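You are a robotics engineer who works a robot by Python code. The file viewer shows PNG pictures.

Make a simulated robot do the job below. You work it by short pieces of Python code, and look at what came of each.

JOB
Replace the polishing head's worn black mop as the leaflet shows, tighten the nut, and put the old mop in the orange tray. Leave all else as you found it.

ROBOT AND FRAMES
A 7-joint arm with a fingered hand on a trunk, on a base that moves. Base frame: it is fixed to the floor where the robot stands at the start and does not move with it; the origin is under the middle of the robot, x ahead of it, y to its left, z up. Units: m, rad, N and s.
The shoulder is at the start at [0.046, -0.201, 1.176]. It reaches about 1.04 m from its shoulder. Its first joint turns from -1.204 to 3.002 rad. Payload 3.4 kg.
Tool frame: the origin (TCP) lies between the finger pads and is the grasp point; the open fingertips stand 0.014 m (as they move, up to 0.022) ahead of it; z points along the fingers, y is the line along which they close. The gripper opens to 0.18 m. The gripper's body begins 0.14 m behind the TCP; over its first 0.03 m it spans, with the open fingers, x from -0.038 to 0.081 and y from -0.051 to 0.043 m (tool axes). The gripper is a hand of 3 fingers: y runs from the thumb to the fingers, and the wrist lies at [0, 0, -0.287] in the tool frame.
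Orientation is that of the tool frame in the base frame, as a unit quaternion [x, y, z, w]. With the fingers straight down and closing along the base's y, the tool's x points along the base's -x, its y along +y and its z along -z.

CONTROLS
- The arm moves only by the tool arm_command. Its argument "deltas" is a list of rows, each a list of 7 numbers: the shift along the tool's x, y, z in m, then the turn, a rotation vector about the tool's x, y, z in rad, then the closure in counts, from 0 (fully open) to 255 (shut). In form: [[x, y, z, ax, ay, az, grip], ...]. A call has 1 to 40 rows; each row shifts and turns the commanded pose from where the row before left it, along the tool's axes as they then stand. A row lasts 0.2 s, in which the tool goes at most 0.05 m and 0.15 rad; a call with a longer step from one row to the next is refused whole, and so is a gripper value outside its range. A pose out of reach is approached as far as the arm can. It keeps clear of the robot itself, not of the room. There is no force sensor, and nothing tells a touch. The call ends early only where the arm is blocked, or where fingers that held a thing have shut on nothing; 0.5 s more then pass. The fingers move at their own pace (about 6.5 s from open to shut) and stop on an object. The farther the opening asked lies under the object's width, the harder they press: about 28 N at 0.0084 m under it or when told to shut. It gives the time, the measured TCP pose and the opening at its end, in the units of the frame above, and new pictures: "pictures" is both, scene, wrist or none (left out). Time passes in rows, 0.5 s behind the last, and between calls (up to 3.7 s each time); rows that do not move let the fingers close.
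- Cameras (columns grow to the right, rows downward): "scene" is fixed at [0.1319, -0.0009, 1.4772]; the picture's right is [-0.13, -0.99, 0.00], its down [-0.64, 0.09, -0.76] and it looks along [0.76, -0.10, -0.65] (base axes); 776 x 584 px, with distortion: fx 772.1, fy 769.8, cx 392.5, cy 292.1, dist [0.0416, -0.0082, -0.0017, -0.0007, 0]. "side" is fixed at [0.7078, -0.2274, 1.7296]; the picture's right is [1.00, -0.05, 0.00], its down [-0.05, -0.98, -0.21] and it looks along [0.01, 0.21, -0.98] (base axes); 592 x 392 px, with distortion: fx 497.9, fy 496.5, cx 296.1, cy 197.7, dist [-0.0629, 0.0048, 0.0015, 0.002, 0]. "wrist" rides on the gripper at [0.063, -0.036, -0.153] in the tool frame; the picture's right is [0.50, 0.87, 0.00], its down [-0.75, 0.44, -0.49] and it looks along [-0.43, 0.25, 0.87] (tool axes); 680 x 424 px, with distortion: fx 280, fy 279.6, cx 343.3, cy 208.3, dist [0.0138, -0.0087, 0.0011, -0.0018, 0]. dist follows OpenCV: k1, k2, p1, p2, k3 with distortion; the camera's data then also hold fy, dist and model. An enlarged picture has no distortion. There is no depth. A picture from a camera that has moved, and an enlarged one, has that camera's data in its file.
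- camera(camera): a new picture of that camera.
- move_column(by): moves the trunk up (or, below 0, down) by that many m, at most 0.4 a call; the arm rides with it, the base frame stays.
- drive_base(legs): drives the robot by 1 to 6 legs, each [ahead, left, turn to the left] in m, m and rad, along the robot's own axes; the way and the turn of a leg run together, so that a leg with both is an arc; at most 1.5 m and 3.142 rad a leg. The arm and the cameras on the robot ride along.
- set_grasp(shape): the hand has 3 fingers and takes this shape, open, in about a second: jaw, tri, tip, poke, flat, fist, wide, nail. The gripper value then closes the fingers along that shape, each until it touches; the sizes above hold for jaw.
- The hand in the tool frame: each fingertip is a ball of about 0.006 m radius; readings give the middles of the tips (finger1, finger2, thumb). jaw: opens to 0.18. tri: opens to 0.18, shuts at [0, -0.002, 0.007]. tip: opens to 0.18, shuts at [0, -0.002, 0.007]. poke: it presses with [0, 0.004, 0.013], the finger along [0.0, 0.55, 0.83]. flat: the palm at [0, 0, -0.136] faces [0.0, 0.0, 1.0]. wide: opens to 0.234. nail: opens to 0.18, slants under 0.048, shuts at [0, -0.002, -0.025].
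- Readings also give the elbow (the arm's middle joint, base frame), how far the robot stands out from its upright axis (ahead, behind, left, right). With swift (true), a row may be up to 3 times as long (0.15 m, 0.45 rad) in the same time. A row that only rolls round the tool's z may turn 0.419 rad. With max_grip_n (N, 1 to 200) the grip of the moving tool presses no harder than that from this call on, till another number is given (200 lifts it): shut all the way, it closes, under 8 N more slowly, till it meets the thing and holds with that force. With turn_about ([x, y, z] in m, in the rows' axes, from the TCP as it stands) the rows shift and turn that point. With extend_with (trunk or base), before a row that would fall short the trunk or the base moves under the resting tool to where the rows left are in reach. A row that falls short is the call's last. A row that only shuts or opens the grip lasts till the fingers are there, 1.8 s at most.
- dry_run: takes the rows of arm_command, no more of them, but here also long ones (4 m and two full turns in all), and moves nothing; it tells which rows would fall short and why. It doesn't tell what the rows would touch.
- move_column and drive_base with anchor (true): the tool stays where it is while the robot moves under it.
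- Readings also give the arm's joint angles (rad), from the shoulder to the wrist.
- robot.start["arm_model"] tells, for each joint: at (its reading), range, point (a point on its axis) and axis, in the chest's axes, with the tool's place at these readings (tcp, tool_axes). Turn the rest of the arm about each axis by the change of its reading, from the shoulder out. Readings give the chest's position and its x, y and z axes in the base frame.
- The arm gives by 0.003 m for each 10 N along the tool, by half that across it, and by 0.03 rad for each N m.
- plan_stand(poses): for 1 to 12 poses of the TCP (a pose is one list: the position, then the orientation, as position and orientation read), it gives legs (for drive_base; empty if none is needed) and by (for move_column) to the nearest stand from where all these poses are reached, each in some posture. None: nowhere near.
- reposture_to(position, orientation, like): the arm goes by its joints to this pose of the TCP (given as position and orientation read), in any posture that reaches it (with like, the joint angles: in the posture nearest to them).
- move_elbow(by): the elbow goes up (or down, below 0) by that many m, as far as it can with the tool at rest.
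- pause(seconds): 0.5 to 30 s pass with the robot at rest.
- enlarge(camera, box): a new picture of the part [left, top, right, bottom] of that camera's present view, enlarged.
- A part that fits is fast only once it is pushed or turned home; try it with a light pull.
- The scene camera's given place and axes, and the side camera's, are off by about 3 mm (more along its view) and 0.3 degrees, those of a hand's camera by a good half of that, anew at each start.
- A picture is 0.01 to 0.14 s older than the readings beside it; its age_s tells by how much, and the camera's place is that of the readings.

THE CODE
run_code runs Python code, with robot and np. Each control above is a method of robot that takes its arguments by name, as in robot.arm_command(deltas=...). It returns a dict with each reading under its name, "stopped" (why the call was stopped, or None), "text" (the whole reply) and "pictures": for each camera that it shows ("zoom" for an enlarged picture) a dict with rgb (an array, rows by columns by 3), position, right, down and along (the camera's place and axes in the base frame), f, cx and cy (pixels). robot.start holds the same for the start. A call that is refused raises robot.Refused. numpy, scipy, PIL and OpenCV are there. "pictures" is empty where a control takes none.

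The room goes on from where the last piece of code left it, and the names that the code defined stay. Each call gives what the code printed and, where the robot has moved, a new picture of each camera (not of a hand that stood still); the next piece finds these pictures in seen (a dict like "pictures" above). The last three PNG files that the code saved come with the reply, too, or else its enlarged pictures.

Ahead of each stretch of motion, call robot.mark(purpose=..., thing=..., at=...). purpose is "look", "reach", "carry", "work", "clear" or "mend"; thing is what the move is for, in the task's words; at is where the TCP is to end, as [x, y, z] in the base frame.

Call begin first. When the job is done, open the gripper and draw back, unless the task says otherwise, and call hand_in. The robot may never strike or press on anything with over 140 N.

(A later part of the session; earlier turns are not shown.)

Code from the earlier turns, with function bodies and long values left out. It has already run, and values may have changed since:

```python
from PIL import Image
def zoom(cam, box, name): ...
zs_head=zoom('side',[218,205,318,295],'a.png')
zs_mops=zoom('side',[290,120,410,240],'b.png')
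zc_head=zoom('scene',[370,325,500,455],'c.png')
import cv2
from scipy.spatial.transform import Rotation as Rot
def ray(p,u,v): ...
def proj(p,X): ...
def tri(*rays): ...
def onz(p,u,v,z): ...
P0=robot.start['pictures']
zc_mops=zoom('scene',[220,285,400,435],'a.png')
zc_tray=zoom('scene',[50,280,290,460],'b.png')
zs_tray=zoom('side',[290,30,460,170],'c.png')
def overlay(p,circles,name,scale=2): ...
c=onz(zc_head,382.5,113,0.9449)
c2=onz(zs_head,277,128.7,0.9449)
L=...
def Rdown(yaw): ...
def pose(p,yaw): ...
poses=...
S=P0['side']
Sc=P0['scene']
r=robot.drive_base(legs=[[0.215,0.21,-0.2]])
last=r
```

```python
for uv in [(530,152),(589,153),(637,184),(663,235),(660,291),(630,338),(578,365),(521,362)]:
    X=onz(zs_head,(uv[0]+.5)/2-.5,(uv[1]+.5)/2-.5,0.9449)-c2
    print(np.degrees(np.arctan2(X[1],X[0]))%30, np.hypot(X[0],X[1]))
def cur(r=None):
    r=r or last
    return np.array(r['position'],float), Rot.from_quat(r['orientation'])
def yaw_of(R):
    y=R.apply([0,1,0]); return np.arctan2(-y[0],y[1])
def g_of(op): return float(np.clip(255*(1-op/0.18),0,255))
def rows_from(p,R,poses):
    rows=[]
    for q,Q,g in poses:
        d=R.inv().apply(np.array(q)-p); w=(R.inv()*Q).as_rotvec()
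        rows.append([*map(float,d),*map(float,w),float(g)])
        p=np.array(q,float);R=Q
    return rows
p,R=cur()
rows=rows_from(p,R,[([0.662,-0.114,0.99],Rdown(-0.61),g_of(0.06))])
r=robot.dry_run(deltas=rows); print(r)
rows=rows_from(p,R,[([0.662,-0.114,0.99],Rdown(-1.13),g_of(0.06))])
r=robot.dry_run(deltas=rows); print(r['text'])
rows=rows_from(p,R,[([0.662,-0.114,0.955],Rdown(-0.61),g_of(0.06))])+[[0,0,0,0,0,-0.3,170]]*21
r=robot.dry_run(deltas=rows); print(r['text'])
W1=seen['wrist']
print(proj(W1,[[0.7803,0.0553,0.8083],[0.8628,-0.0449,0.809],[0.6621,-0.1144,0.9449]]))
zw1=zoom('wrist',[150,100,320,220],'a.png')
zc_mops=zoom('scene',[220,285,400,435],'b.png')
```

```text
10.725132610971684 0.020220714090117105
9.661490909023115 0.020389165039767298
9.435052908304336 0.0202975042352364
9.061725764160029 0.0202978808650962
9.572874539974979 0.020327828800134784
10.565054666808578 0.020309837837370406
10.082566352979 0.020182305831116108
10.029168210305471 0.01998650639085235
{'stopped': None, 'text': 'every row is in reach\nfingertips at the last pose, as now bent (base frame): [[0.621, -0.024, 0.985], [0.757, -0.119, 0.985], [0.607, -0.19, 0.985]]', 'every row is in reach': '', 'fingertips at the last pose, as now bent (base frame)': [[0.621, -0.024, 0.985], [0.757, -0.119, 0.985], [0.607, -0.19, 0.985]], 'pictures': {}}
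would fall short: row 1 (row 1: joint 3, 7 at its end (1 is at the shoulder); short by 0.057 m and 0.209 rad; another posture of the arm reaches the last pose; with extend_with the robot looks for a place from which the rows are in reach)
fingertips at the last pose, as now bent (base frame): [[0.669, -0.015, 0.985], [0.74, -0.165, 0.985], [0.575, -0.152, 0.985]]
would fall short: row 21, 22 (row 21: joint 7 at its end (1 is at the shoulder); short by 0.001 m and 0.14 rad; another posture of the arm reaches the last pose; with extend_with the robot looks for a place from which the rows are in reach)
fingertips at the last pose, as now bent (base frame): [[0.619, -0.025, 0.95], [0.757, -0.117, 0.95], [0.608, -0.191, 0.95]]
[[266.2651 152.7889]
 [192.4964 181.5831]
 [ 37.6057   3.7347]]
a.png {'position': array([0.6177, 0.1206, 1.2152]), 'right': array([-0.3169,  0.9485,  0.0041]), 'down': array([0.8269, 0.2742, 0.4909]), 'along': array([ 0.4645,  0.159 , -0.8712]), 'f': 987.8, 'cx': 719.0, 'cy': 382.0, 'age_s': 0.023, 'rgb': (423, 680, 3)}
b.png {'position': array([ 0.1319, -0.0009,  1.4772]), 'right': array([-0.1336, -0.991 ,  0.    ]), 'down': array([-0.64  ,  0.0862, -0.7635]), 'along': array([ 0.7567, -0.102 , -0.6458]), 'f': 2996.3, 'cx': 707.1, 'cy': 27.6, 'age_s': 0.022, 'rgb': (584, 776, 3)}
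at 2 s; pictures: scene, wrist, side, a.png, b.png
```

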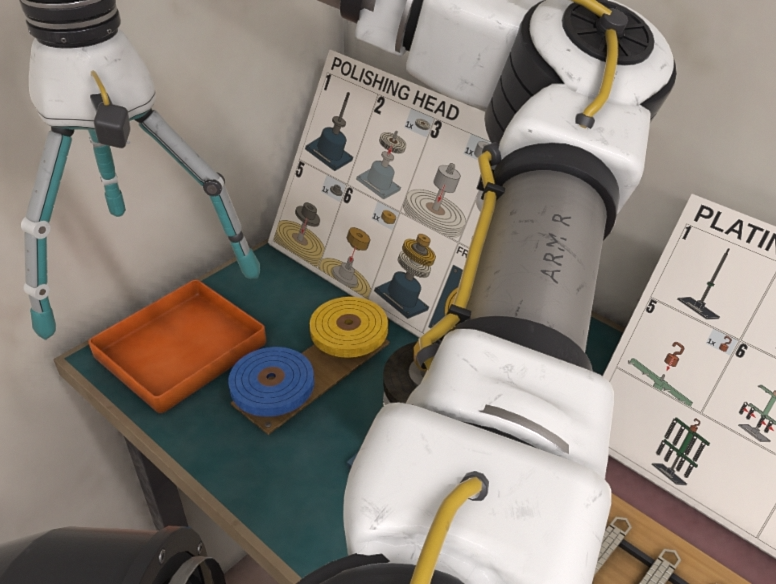

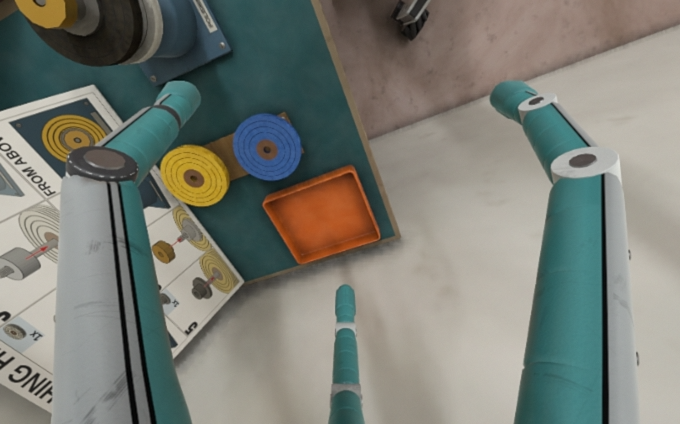

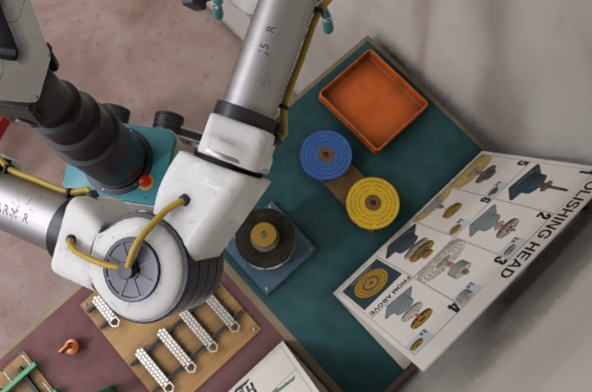

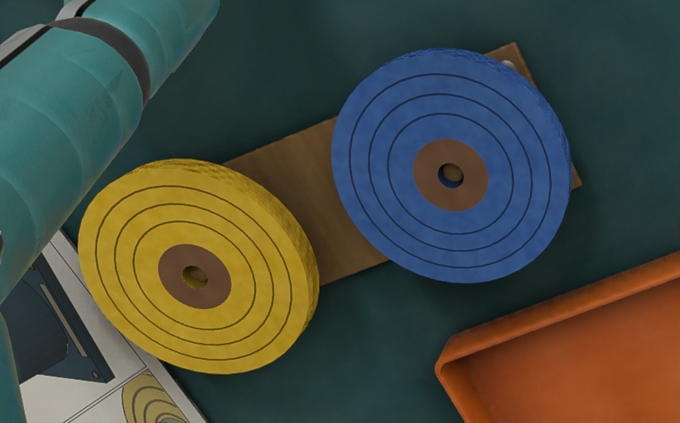

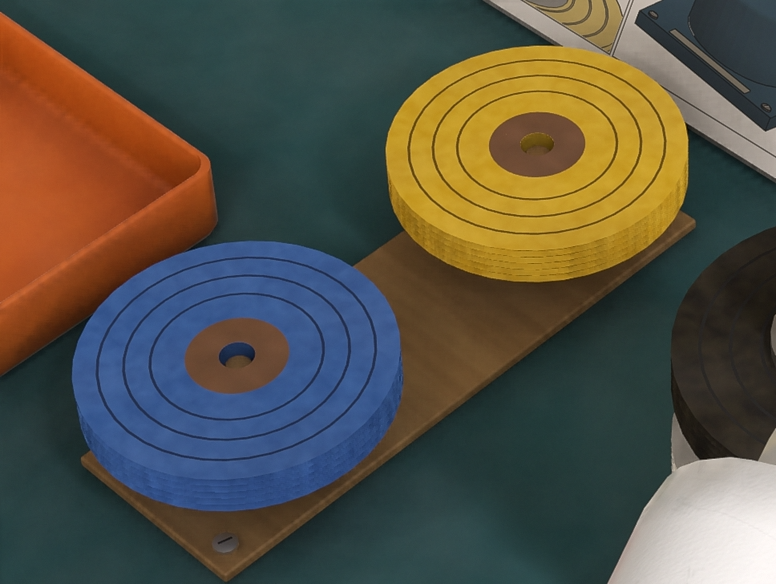

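```python
print('yellow top',tri(ray(zs_mops,370,270.5),ray(zc_mops,537,143.5),ray(zw1,195,276.5)))
def ease(s): return s*s*(3-2*s)
def show(r):
    p,R=cur(r)
    print('stopped',r['stopped'],'t',r['clock'],'p',p,'yaw %.3f'%yaw_of(R),'z',R.apply([0,0,1]),'op',r['opening'])
    print(' tips',r['fingertips'],' q',r['joint angles'],'elbow',r['elbow'])
    if r['stopped']: print(r['text'])
CMD={'p':cur()[0],'R':cur()[1],'yaw':yaw_of(cur()[1]),'g':0.0}
def run(path,dry=False,**kw):
    # path: list of (position, yaw, grip)
    global last
    poses=[(q,Rdown(y),g) for q,y,g in path]
    rows=rows_from(CMD['p'],CMD['R'],poses)
    rows=[[0.0 if abs(x)<1e-9 else x for x in row] for row in rows]
    if dry:
        r=robot.dry_run(deltas=rows); print(r['text'].split('\n')[0]); return r
    r=robot.arm_command(deltas=rows,**kw)
    CMD.update(p=np.array(path[-1][0],float),R=Rdown(path[-1][1]),yaw=path[-1][1],g=path[-1][2])
    last=r; show(r); return r
def line(p1,y1,g,n,p0=None,y0=None,e=ease):
    p0=CMD['p'] if p0 is None else np.array(p0,float); y0=CMD['yaw'] if y0 is None else y0
    return [(p0+(np.array(p1)-p0)*e((i+1)/n), y0+(y1-y0)*e((i+1)/n), g) for i in range(n)]
robot.mark(purpose='reach',thing='nut',at=[0.662,-0.114,0.955])
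r=run(line([0.662,-0.1144,0.98],-0.611,g_of(0.06),16))
print(r['text'])
zw=zoom('wrist',[243,130,443,290],'a.png')
zc=zoom('scene',[370,290,500,420],'b.png')
```

```text
yellow top (array([ 0.8614, -0.0444,  0.8077]), [0.0019, 0.0029, 0.0035])
stopped None t 6.9 p [ 0.6609 -0.11    0.981 ] yaw -0.609 z [-0.005  -0.0026 -1.    ] op 0.0585
 tips [[0.03, 0.0175, 0.0073], [-0.0309, 0.0177, 0.0064], [0.0003, -0.0359, 0.0068]]  q [1.894, 0.974, -1.623, 1.85, -1.407, 1.676, 2.861] elbow [0.4086, -0.3527, 1.2308]
clock: 6.9
position: [0.6609, -0.11, 0.981]
orientation: [0.3, 0.954, -0.002, -0.002]
opening: 0.0585
shape: jaw
fingertips: [[0.03, 0.0175, 0.0073], [-0.0309, 0.0177, 0.0064], [0.0003, -0.0359, 0.0068]]
joint angles: [1.894, 0.974, -1.623, 1.85, -1.407, 1.676, 2.861]
elbow: [0.4086, -0.3527, 1.2308]
joints allow a turn about the tool's z of: [0.175, -5.76]
trunk travel left (down, up): [-0.283, 0.259]
robot x, y, heading: [0.2274, 0.1988, -0.199]
stands out: [0.586, 0.286, 0.265, 0.581]
chest position: [0.2583, 0.1837, 1.1771]
chest axes: [[0.976, -0.198, -0.0906], [0.1993, 0.9799, 0.0047], [0.0878, -0.0227, 0.9959]]
a.png {'position': array([ 0.5907, -0.1031,  1.135 ]), 'right': array([ 0.0857,  0.9963, -0.0008]), 'down': array([ 0.8694, -0.0743,  0.4885]), 'along': array([ 0.4866, -0.0426, -0.8726]), 'f': 740.7, 'cx': 340.2, 'cy': 207.3, 'age_s': 0.046, 'rgb': (423, 680, 3)}
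b.png {'position': array([ 0.1319, -0.0009,  1.4772]), 'right': array([-0.1336, -0.991 ,  0.    ]), 'down': array([-0.64  ,  0.0862, -0.7635]), 'along': array([ 0.7567, -0.102 , -0.6458]), 'f': 3457.8, 'cx': 197.7, 'cy': 9.3, 'age_s': 0.045, 'rgb': (584, 776, 3)}
at 7 s; pictures: scene, wrist, side, a.png, b.png
```

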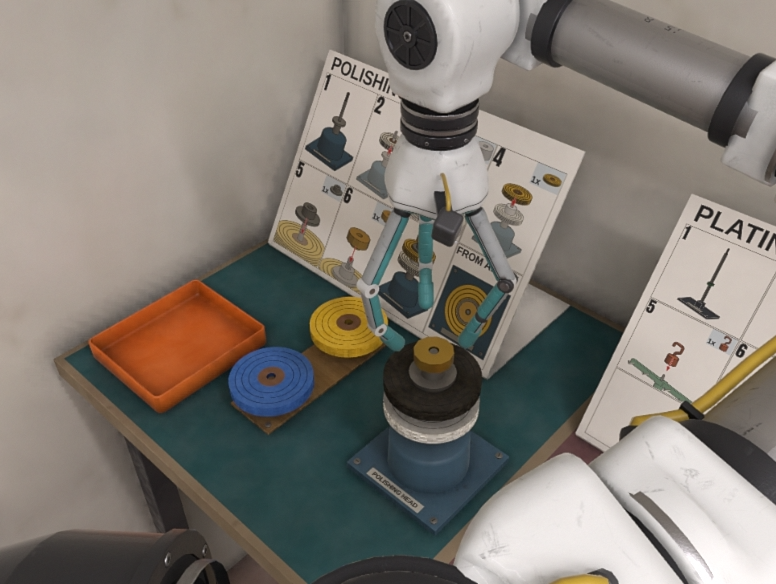

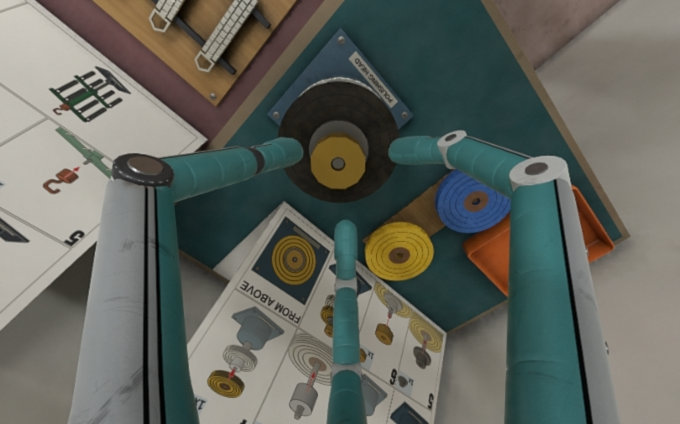

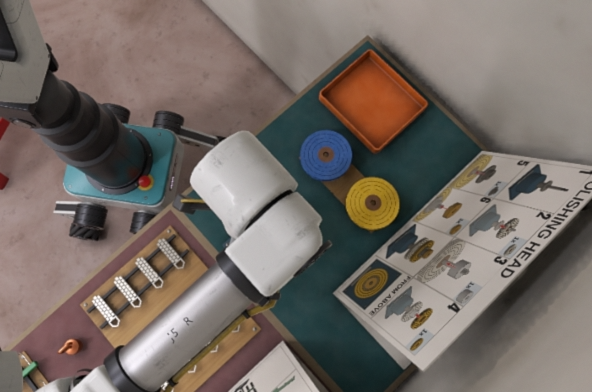

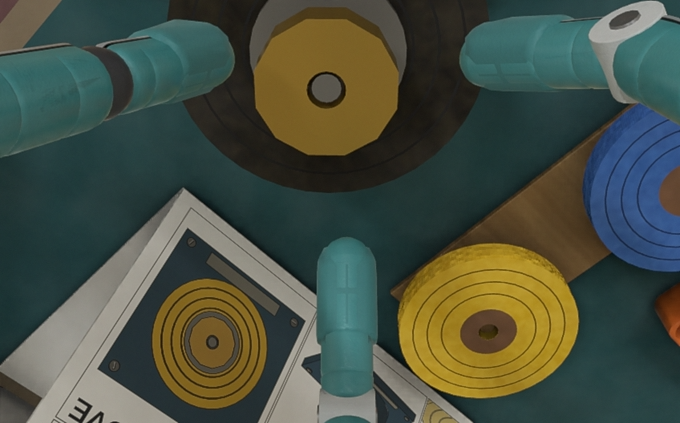

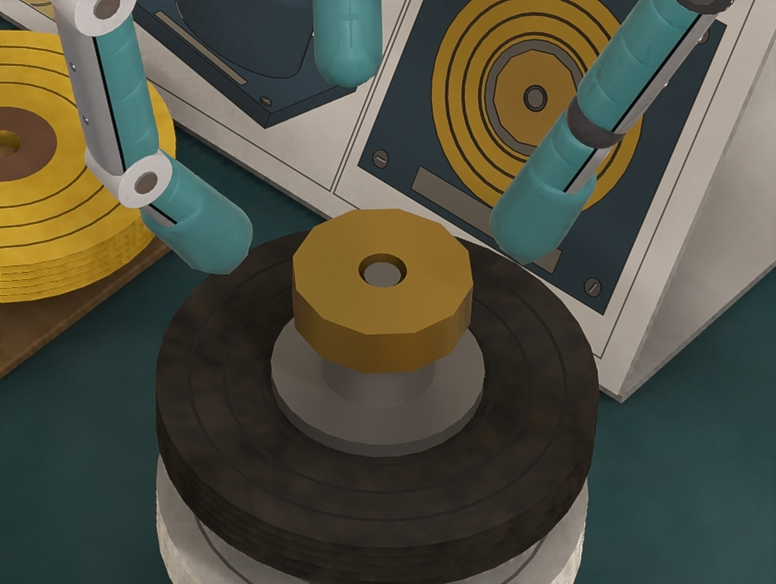

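```python
r=robot.camera(camera='wrist'); print(r['text']); print(r.keys())
def camframe(p): return np.array([p['right'],p['down'],p['along']]).T
p0,R0=cur(robot.start)
Wc=P0['wrist']
t_c=R0.inv().apply(Wc['position']-p0); R_c=R0.inv().as_matrix()@camframe(Wc)
print(t_c,R_c)
def tcp_from(p):
    Rm=Rot.from_matrix(camframe(p)@R_c.T)
    return np.array(p['position'])-Rm.apply(t_c),Rm
for p in (zw,seen['wrist'],r['pictures']['wrist']):
    a,b=tcp_from(p); print(a,yaw_of(b),b.apply([0,0,1]))
zw=zoom('wrist',[283,120,393,200],'a.png')
print(onz(zw,*proj(zw,[0.6621,-0.1144,0.9449])[0],0.9449),proj(zw,[0.6621,-0.1144,0.9449]))
overlay(zw,[([0.6621,-0.1144,0.9449],0.0203),([0.6621,-0.1144,0.9449],0.0052)],'a.png')
a,b=tcp_from(zw)
tips=a+b.apply(np.array(last['fingertips']))
overlay(zc,[(t,0.006) for t in tips],'b.png')
```

```text
taken
dict_keys(['stopped', 'text', 'taken', 'pictures'])
[ 0.062  -0.0343 -0.1527] [[ 0.5    -0.754  -0.426 ]
 [ 0.866   0.4363  0.2442]
 [ 0.0017 -0.4912  0.8711]]
[ 0.6607 -0.1103  0.9821] -0.6093628230868943 [-0.0029  0.0011 -1.    ]
[ 0.6607 -0.1103  0.9821] -0.6093628230868943 [-0.0029  0.0011 -1.    ]
[ 0.6607 -0.1103  0.9821] -0.6093628230868943 [-0.0029  0.0011 -1.    ]
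a.png {'position': array([ 0.5907, -0.1031,  1.135 ]), 'right': array([ 0.0857,  0.9963, -0.0008]), 'down': array([ 0.8694, -0.0743,  0.4885]), 'along': array([ 0.4866, -0.0426, -0.8726]), 'f': 1479.1, 'cx': 367.5, 'cy': 467.0, 'age_s': 0.046, 'rgb': (423, 680, 3)}
[ 0.6621 -0.1144  0.9449] [[330.8205 246.7294]]
at 7 s; pictures: a.png, b.png
```

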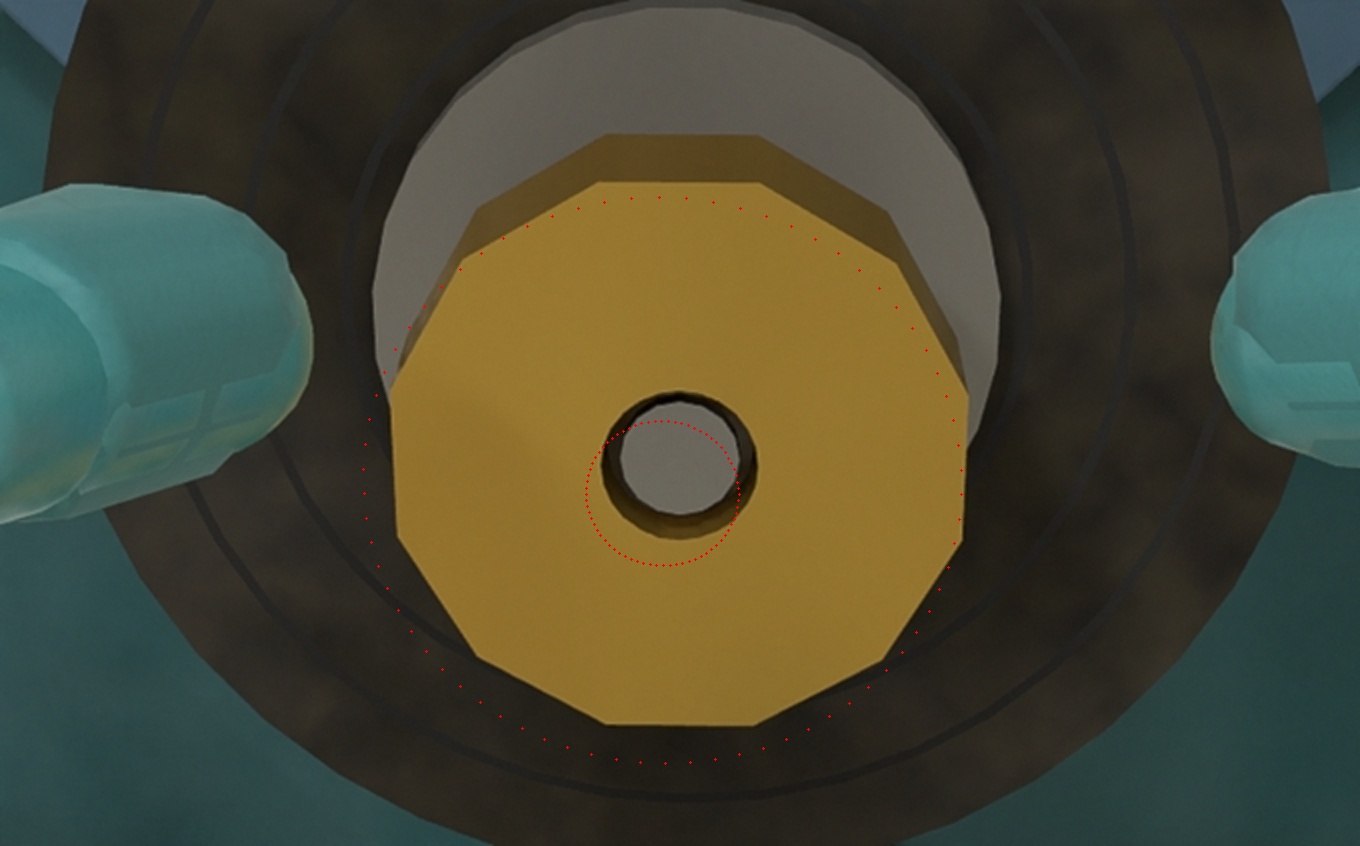

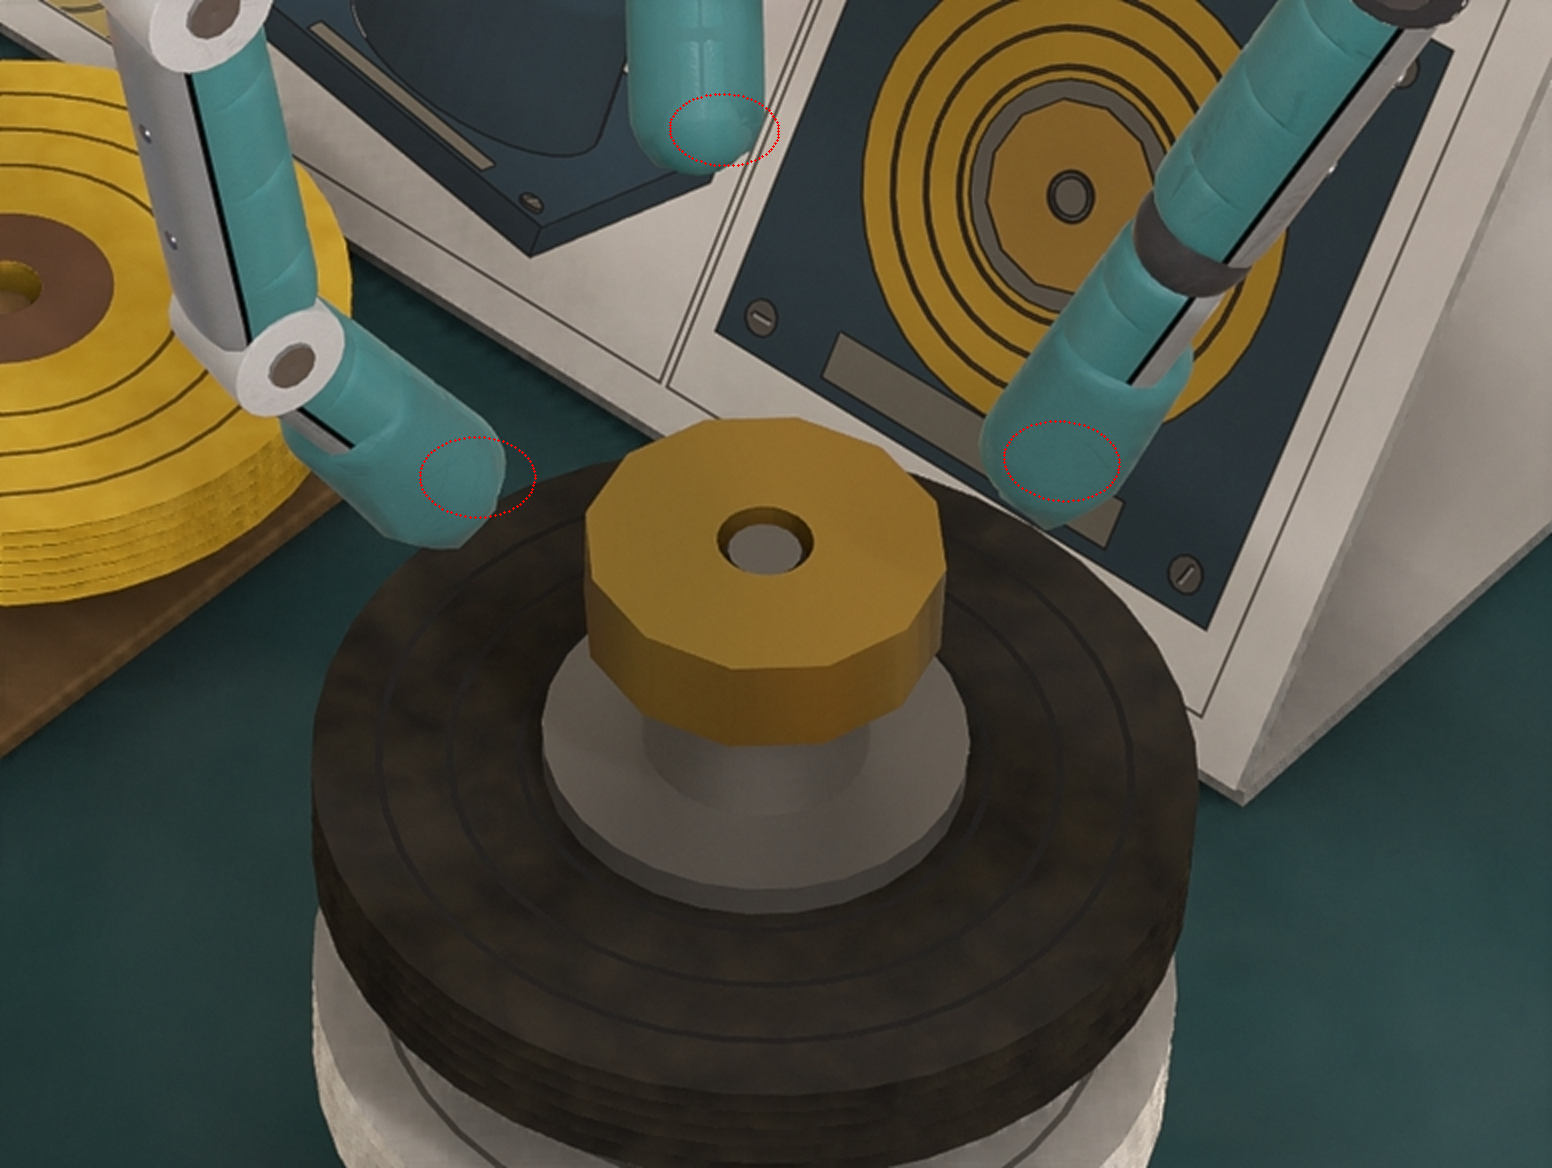

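```python
zw2=zoom('wrist',[268,125,418,245],'a.png')
print(proj(zw2,tips))
def spheres(p,pts,rad,name,scale=2,extra=[]):
    im=cv2.resize(np.ascontiguousarray(p['rgb']),None,fx=scale,fy=scale,interpolation=cv2.INTER_CUBIC)
    for c in pts:
        d=c-p['position']; d/=np.linalg.norm(d); e1=np.cross(d,p['down']); e1/=np.linalg.norm(e1); e2=np.cross(d,e1)
        t=np.linspace(0,2*np.pi,36,endpoint=False)
        for u,v in proj(p,c+rad*(np.outer(np.cos(t),e1)+np.outer(np.sin(t),e2))):
            cv2.circle(im,(int(round((u+.5)*scale-.5)),int(round((v+.5)*scale-.5))),1,(255,0,0),-1)
    Image.fromarray(im).save(name)
spheres(zw2,tips,0.006,'a.png')
spheres(zc,tips,0.006,'b.png')
```

```text
a.png {'position': array([ 0.5907, -0.1031,  1.135 ]), 'right': array([ 0.0857,  0.9963, -0.0008]), 'down': array([ 0.8694, -0.0743,  0.4885]), 'along': array([ 0.4866, -0.0426, -0.8726]), 'f': 987.0, 'cx': 340.6, 'cy': 294.0, 'age_s': 0.046, 'rgb': (423, 680, 3)}
[[514.0447 104.1911]
 [334.5977 369.4076]
 [149.1252  99.29  ]]
at 7 s; pictures: a.png, b.png
```

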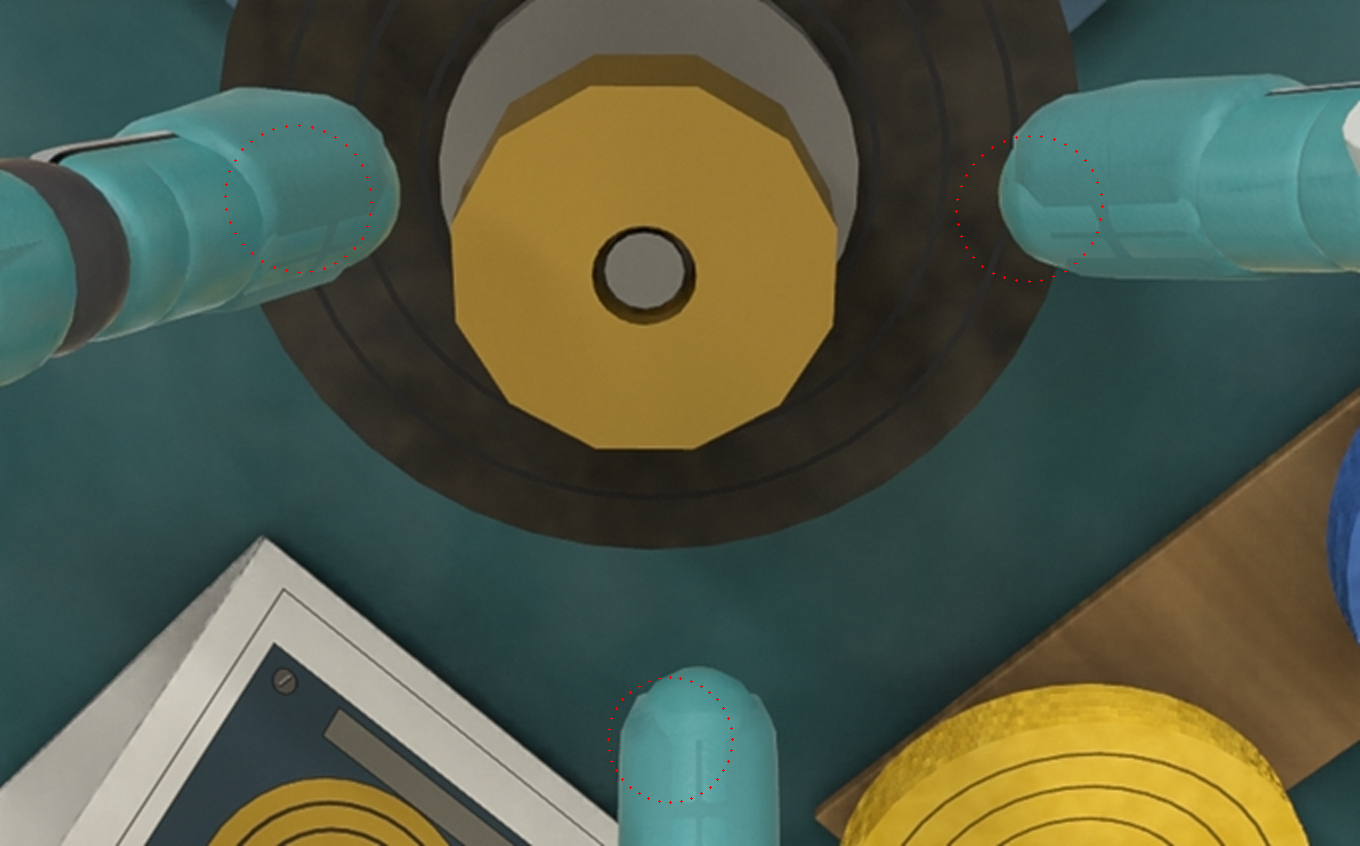

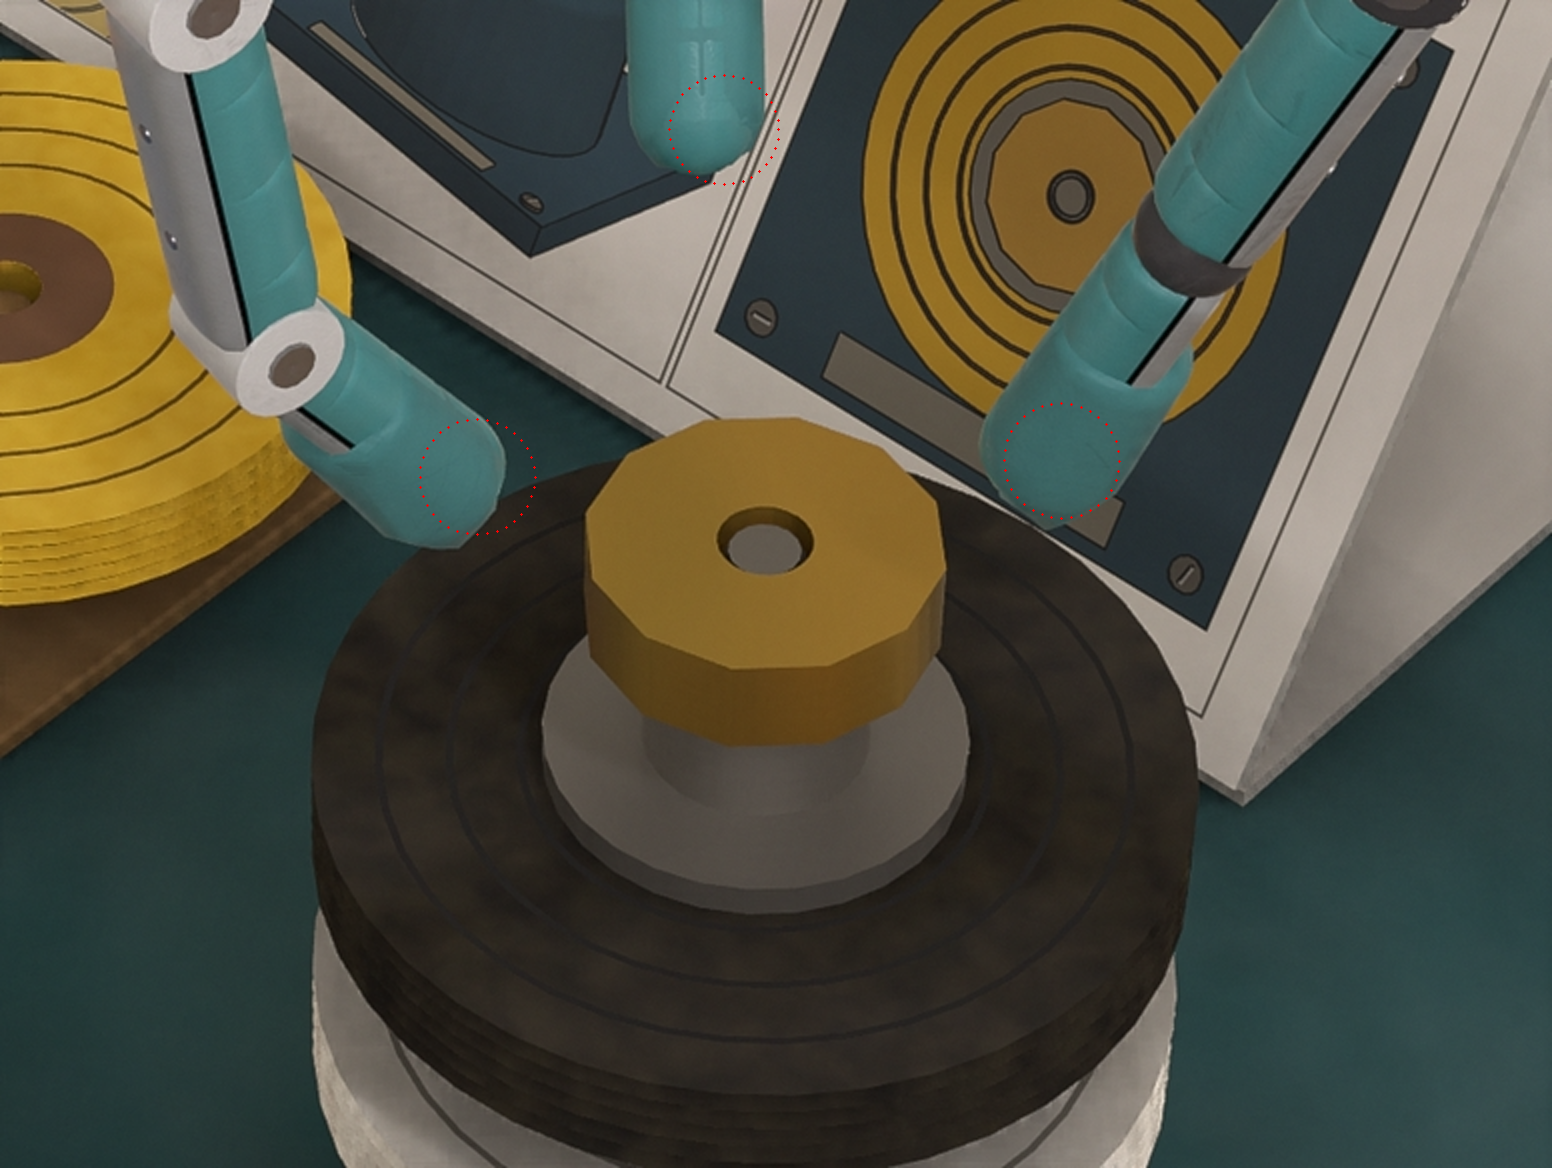

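```python
a,b=tcp_from(zw)
CMD['p']=a.copy(); CMD['R']=Rot.from_quat([b.as_quat(),cur()[1].as_quat()]).mean()
NUT=np.array([0.6610,-0.1160,0.9468])
robot.mark(purpose='reach',thing='nut',at=list(NUT))
r=run(line(NUT,-0.611,g_of(0.052),5))
def look(wbox=[268,125,418,275],sbox=[370,300,500,430]):
    global zw,zc
    zw=robot.enlarge(camera='wrist',box=wbox)['pictures']['zoom']; Image.fromarray(zw['rgb']).save('a.png')
    zc=robot.enlarge(camera='scene',box=sbox)['pictures']['zoom']; Image.fromarray(zc['rgb']).save('b.png')
    a,b=tcp_from(zw); print('cam tcp',a,'%.3f'%yaw_of(b),b.apply([0,0,1]),'f',zw['f'],zw['cx'],zw['cy'])
look()
```

```text
stopped None t 8.3 p [ 0.6623 -0.1156  0.9463] yaw -0.609 z [ 0.0038 -0.0012 -1.    ] op 0.0521
 tips [[0.0283, 0.0159, 0.0075], [-0.0289, 0.0159, 0.007], [-0.0006, -0.0326, 0.0077]]  q [1.84, 0.997, -1.641, 1.869, -1.459, 1.62, 2.852] elbow [0.4014, -0.3589, 1.217]
cam tcp [ 0.6603 -0.1172  0.9469] -0.609 [ 0.0043  0.0019 -1.    ] f 789.8 340.5 235.2
at 8 s; pictures: scene, wrist, side, a.png, b.png
```

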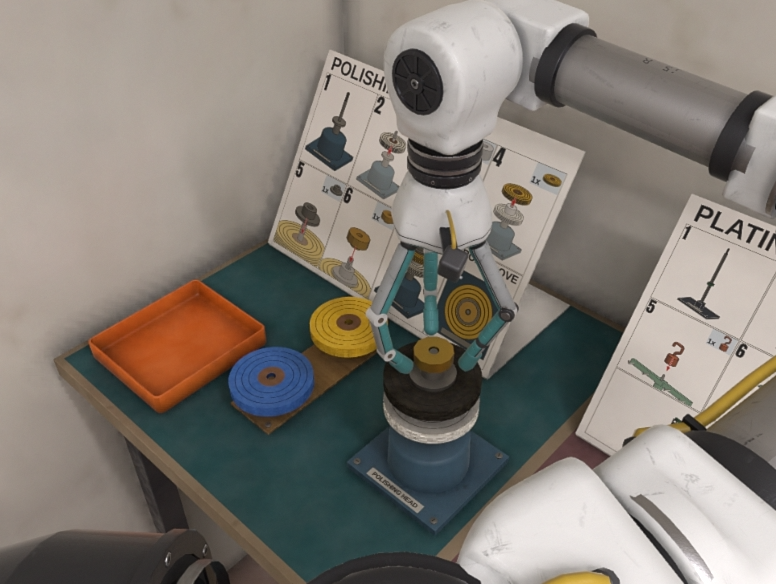

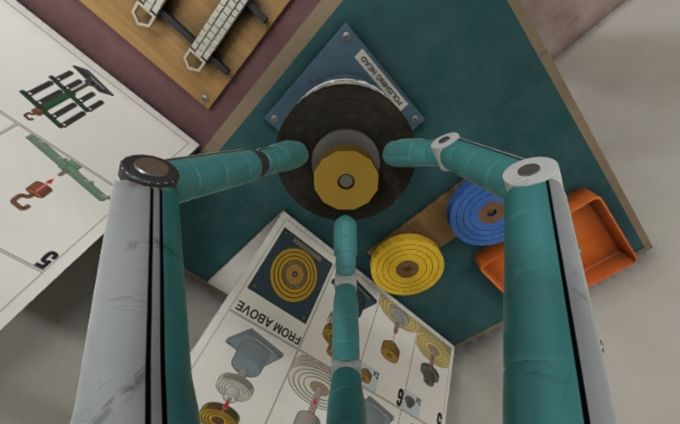

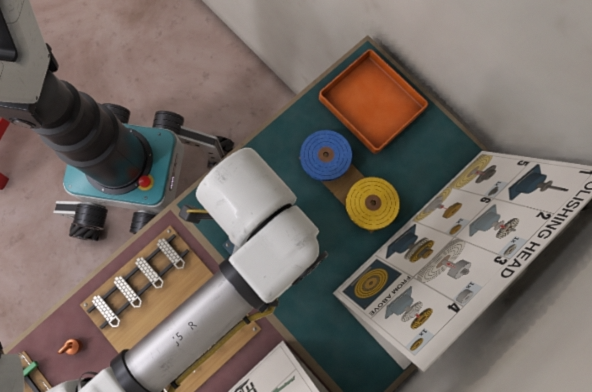

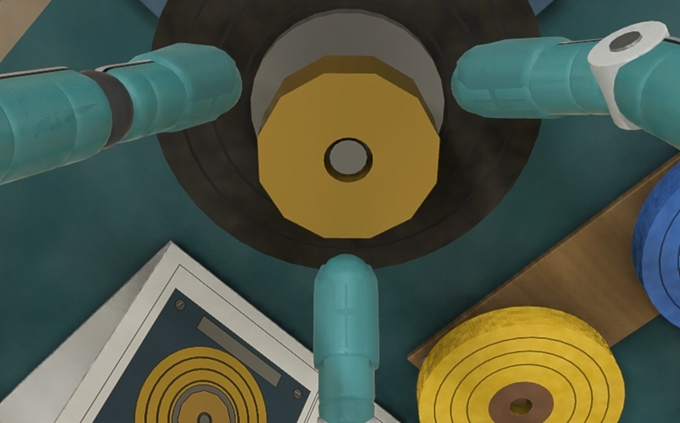

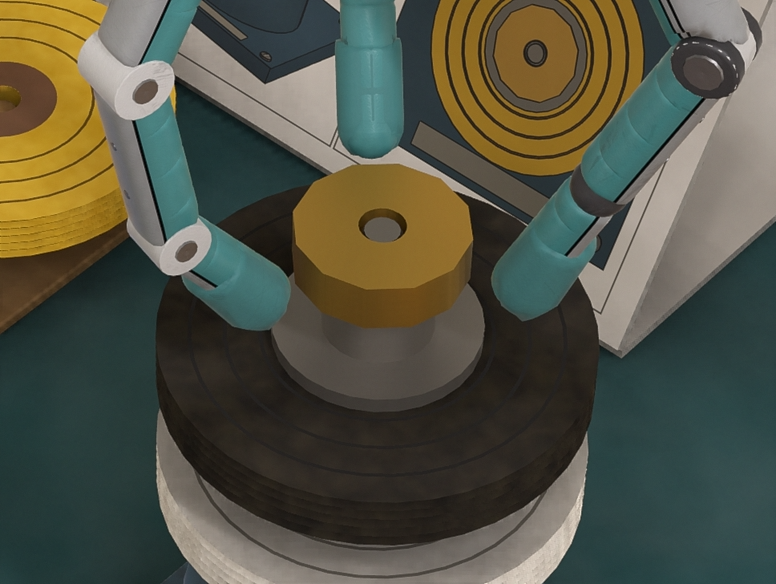

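```python
R_cc=R_c@Rot.from_rotvec([-0.0066,-0.0167,0]).as_matrix()
def toolcam(p):
    q=dict(p); q['position']=t_c; q['right'],q['down'],q['along']=R_cc.T; return q
T=toolcam(zw)
ft=np.array(last['fingertips'])
spheres(T,ft,0.006,'a.png')
for z in (-0.002,0,0.002,0.004): print(onz(T,348,160,z), np.linalg.norm(onz(T,257.5,138,z)-onz(T,436.5,183.5,z))/2)
a,b=cur()
tips=a+b.apply(ft); print(proj(zc,tips))
spheres(zc,tips+[0,0.001,0],0.006,'b.png')
```

```text
[ 0.0022 -0.0014 -0.002 ] 0.019366289577395637
[ 0.0014 -0.001   0.    ] 0.01962328233332754
[ 0.0006 -0.0006  0.002 ] 0.019880275089259443
[-0.0002 -0.0001  0.004 ] 0.02013726784519135
[[270.4668 303.6222]
 [382.1339 140.0815]
 [530.0007 292.4871]]
at 8 s; pictures: a.png, b.png
```

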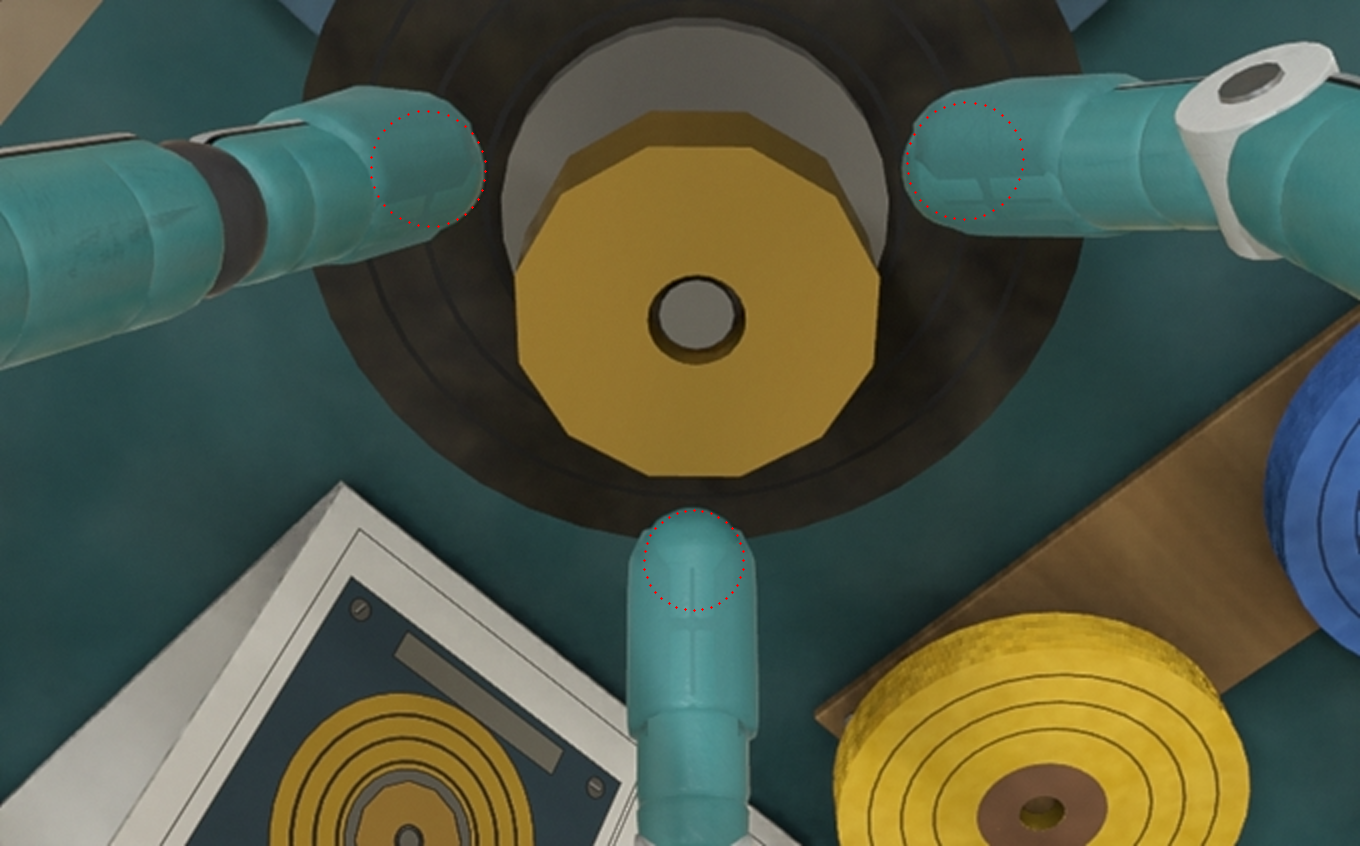

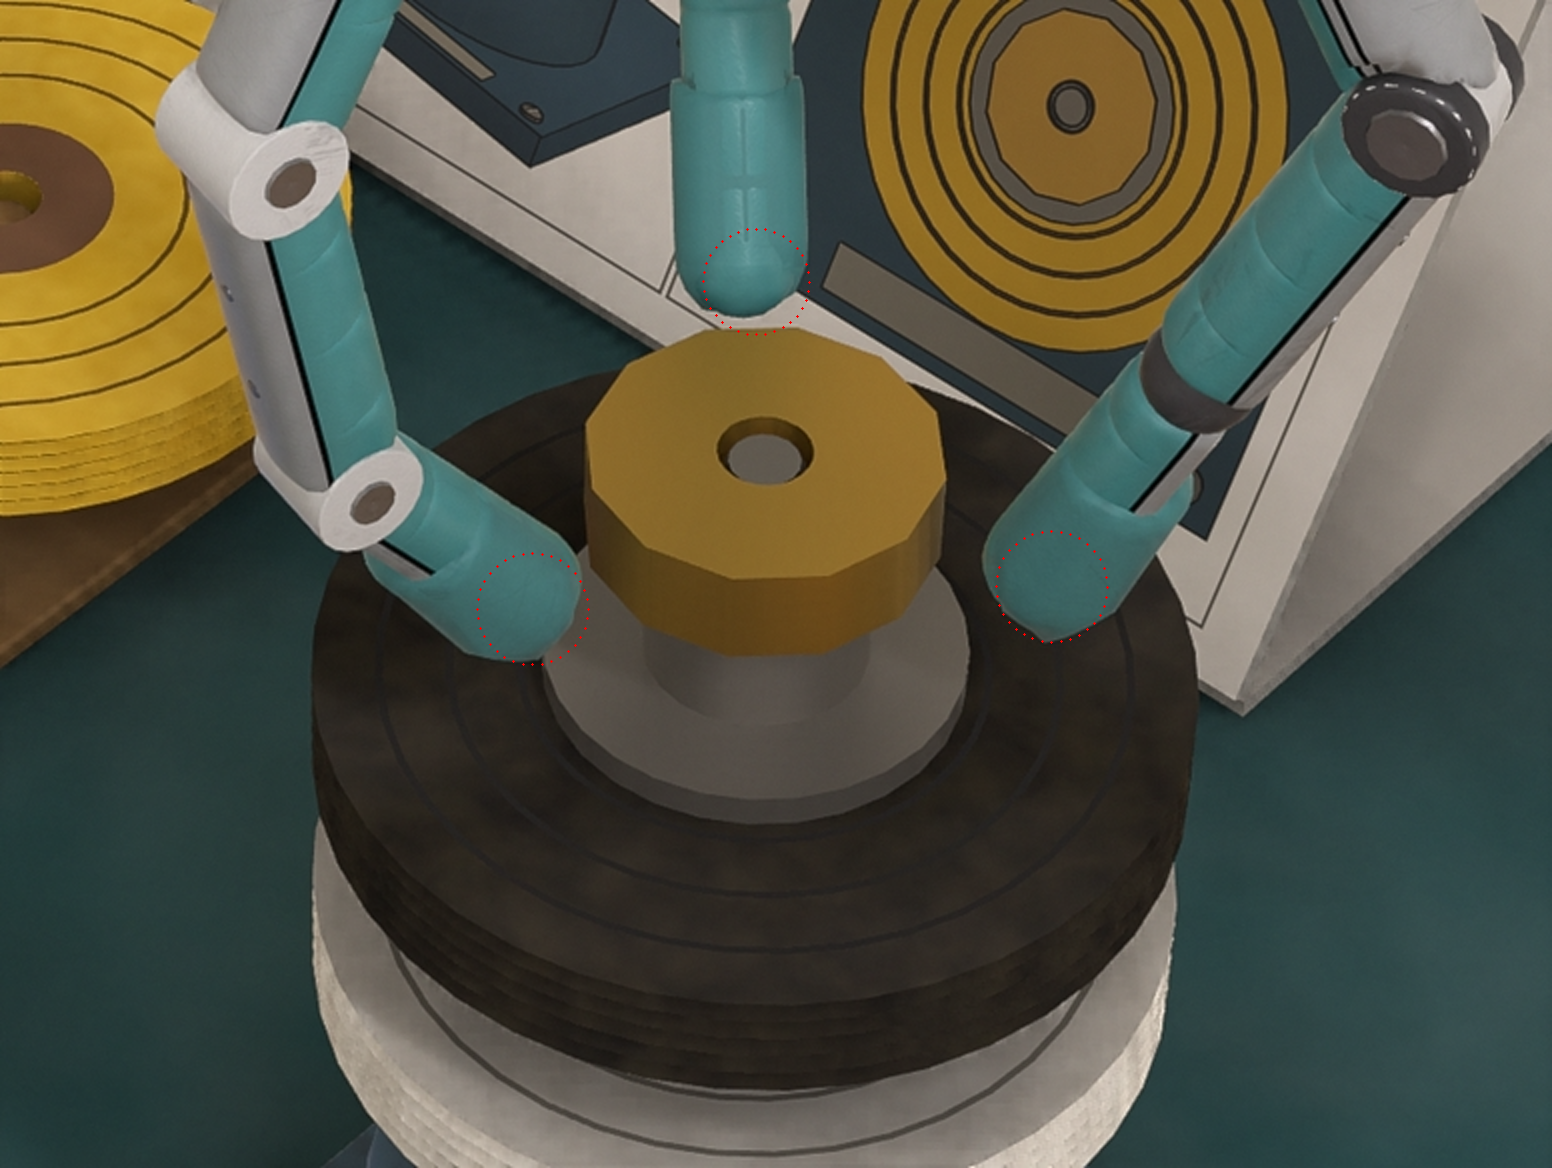

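```python
NUT=np.array([0.6610,-0.1160,0.9433])
robot.mark(purpose='reach',thing='nut',at=list(NUT))
r=run([(NUT,-0.611,g_of(0.048)),(NUT,-0.611,255)])
look()
```

```text
stopped None t 9.7 p [ 0.6624 -0.1173  0.9433] yaw -0.609 z [ 0.0038 -0.0012 -1.    ] op 0.0343
 tips [[0.0188, 0.0126, 0.0067], [-0.0184, 0.0108, 0.007], [0.0002, -0.0216, 0.0068]]  q [1.833, 0.997, -1.642, 1.869, -1.466, 1.613, 2.85] elbow [0.4025, -0.3588, 1.2134]
cam tcp [ 0.6632 -0.117   0.9434] -0.609 [ 0.0052  0.0017 -1.    ] f 789.8 340.5 235.2
at 10 s; pictures: scene, wrist, side, a.png, b.png
```

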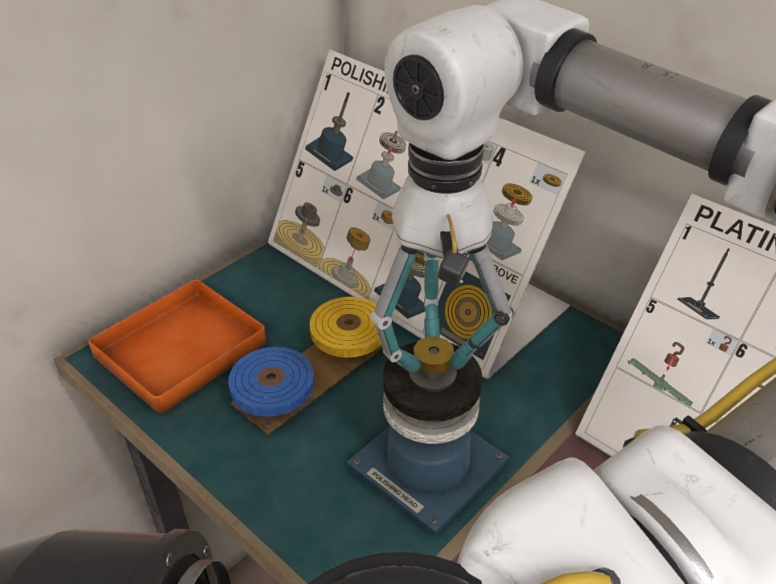

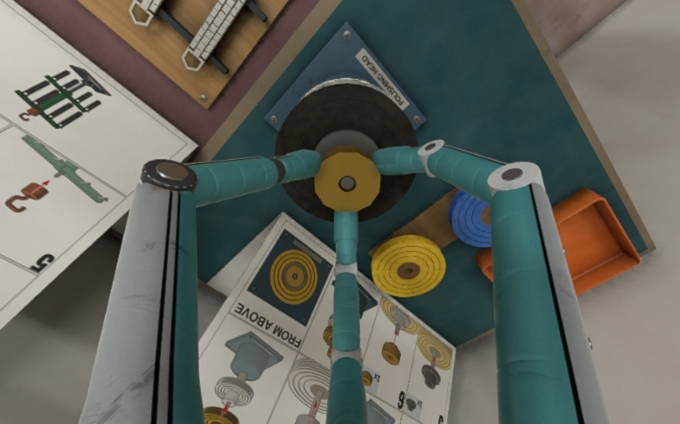

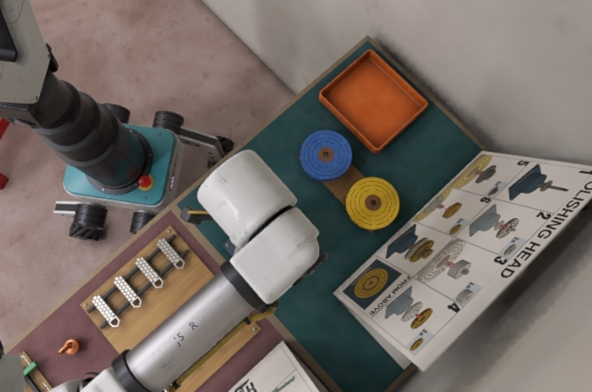

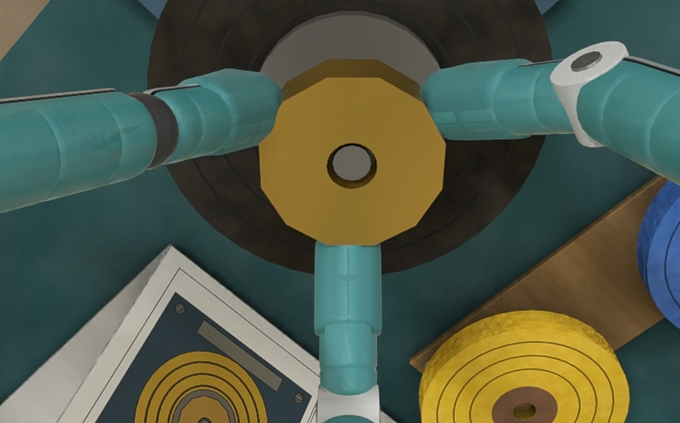

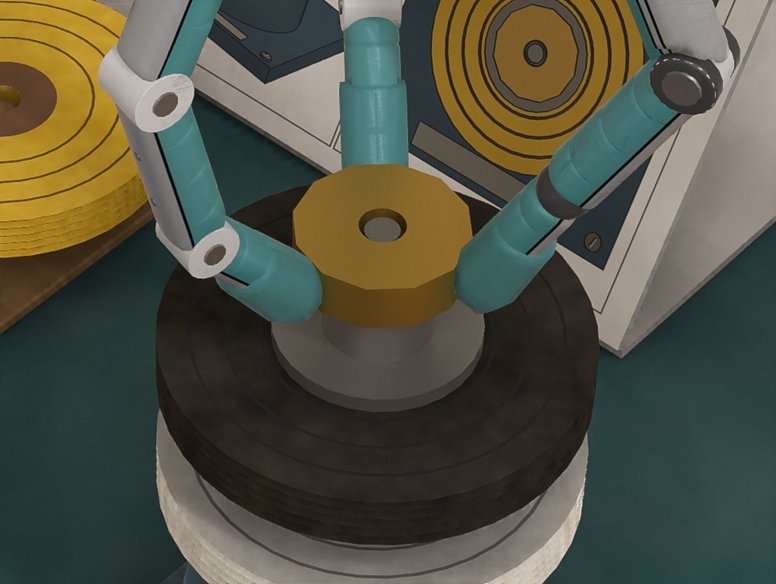

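```python
zc_prev=zc
robot.mark(purpose='work',thing='nut',at=[0.661,-0.1152,0.944])
y0=-0.611
angs=np.cumsum([0.05,0.09,0.12,0.14,0.145,0.145,0.147,0.147,0.147,0.147,0.147,0.146])
path=[(np.array([0.6610,-0.1152,0.9433+0.003*a/(2*np.pi)]),y0+a,255) for a in angs]
r=run(path)
look()
```

```text
stopped None t 12.6 p [ 0.6642 -0.1147  0.9425] yaw 0.960 z [-0.0001  0.0045 -1.    ] op 0.0345
 tips [[0.0188, 0.0126, 0.0067], [-0.0184, 0.0108, 0.007], [0.0002, -0.0209, 0.006]]  q [1.799, 0.997, -1.602, 1.864, -1.473, 1.632, 1.281] elbow [0.4046, -0.3556, 1.2108]
cam tcp [ 0.6643 -0.1163  0.9432] 0.960 [-0.0017  0.007  -1.    ] f 789.8 340.5 235.2
at 13 s; pictures: scene, wrist, side, a.png, b.png
```

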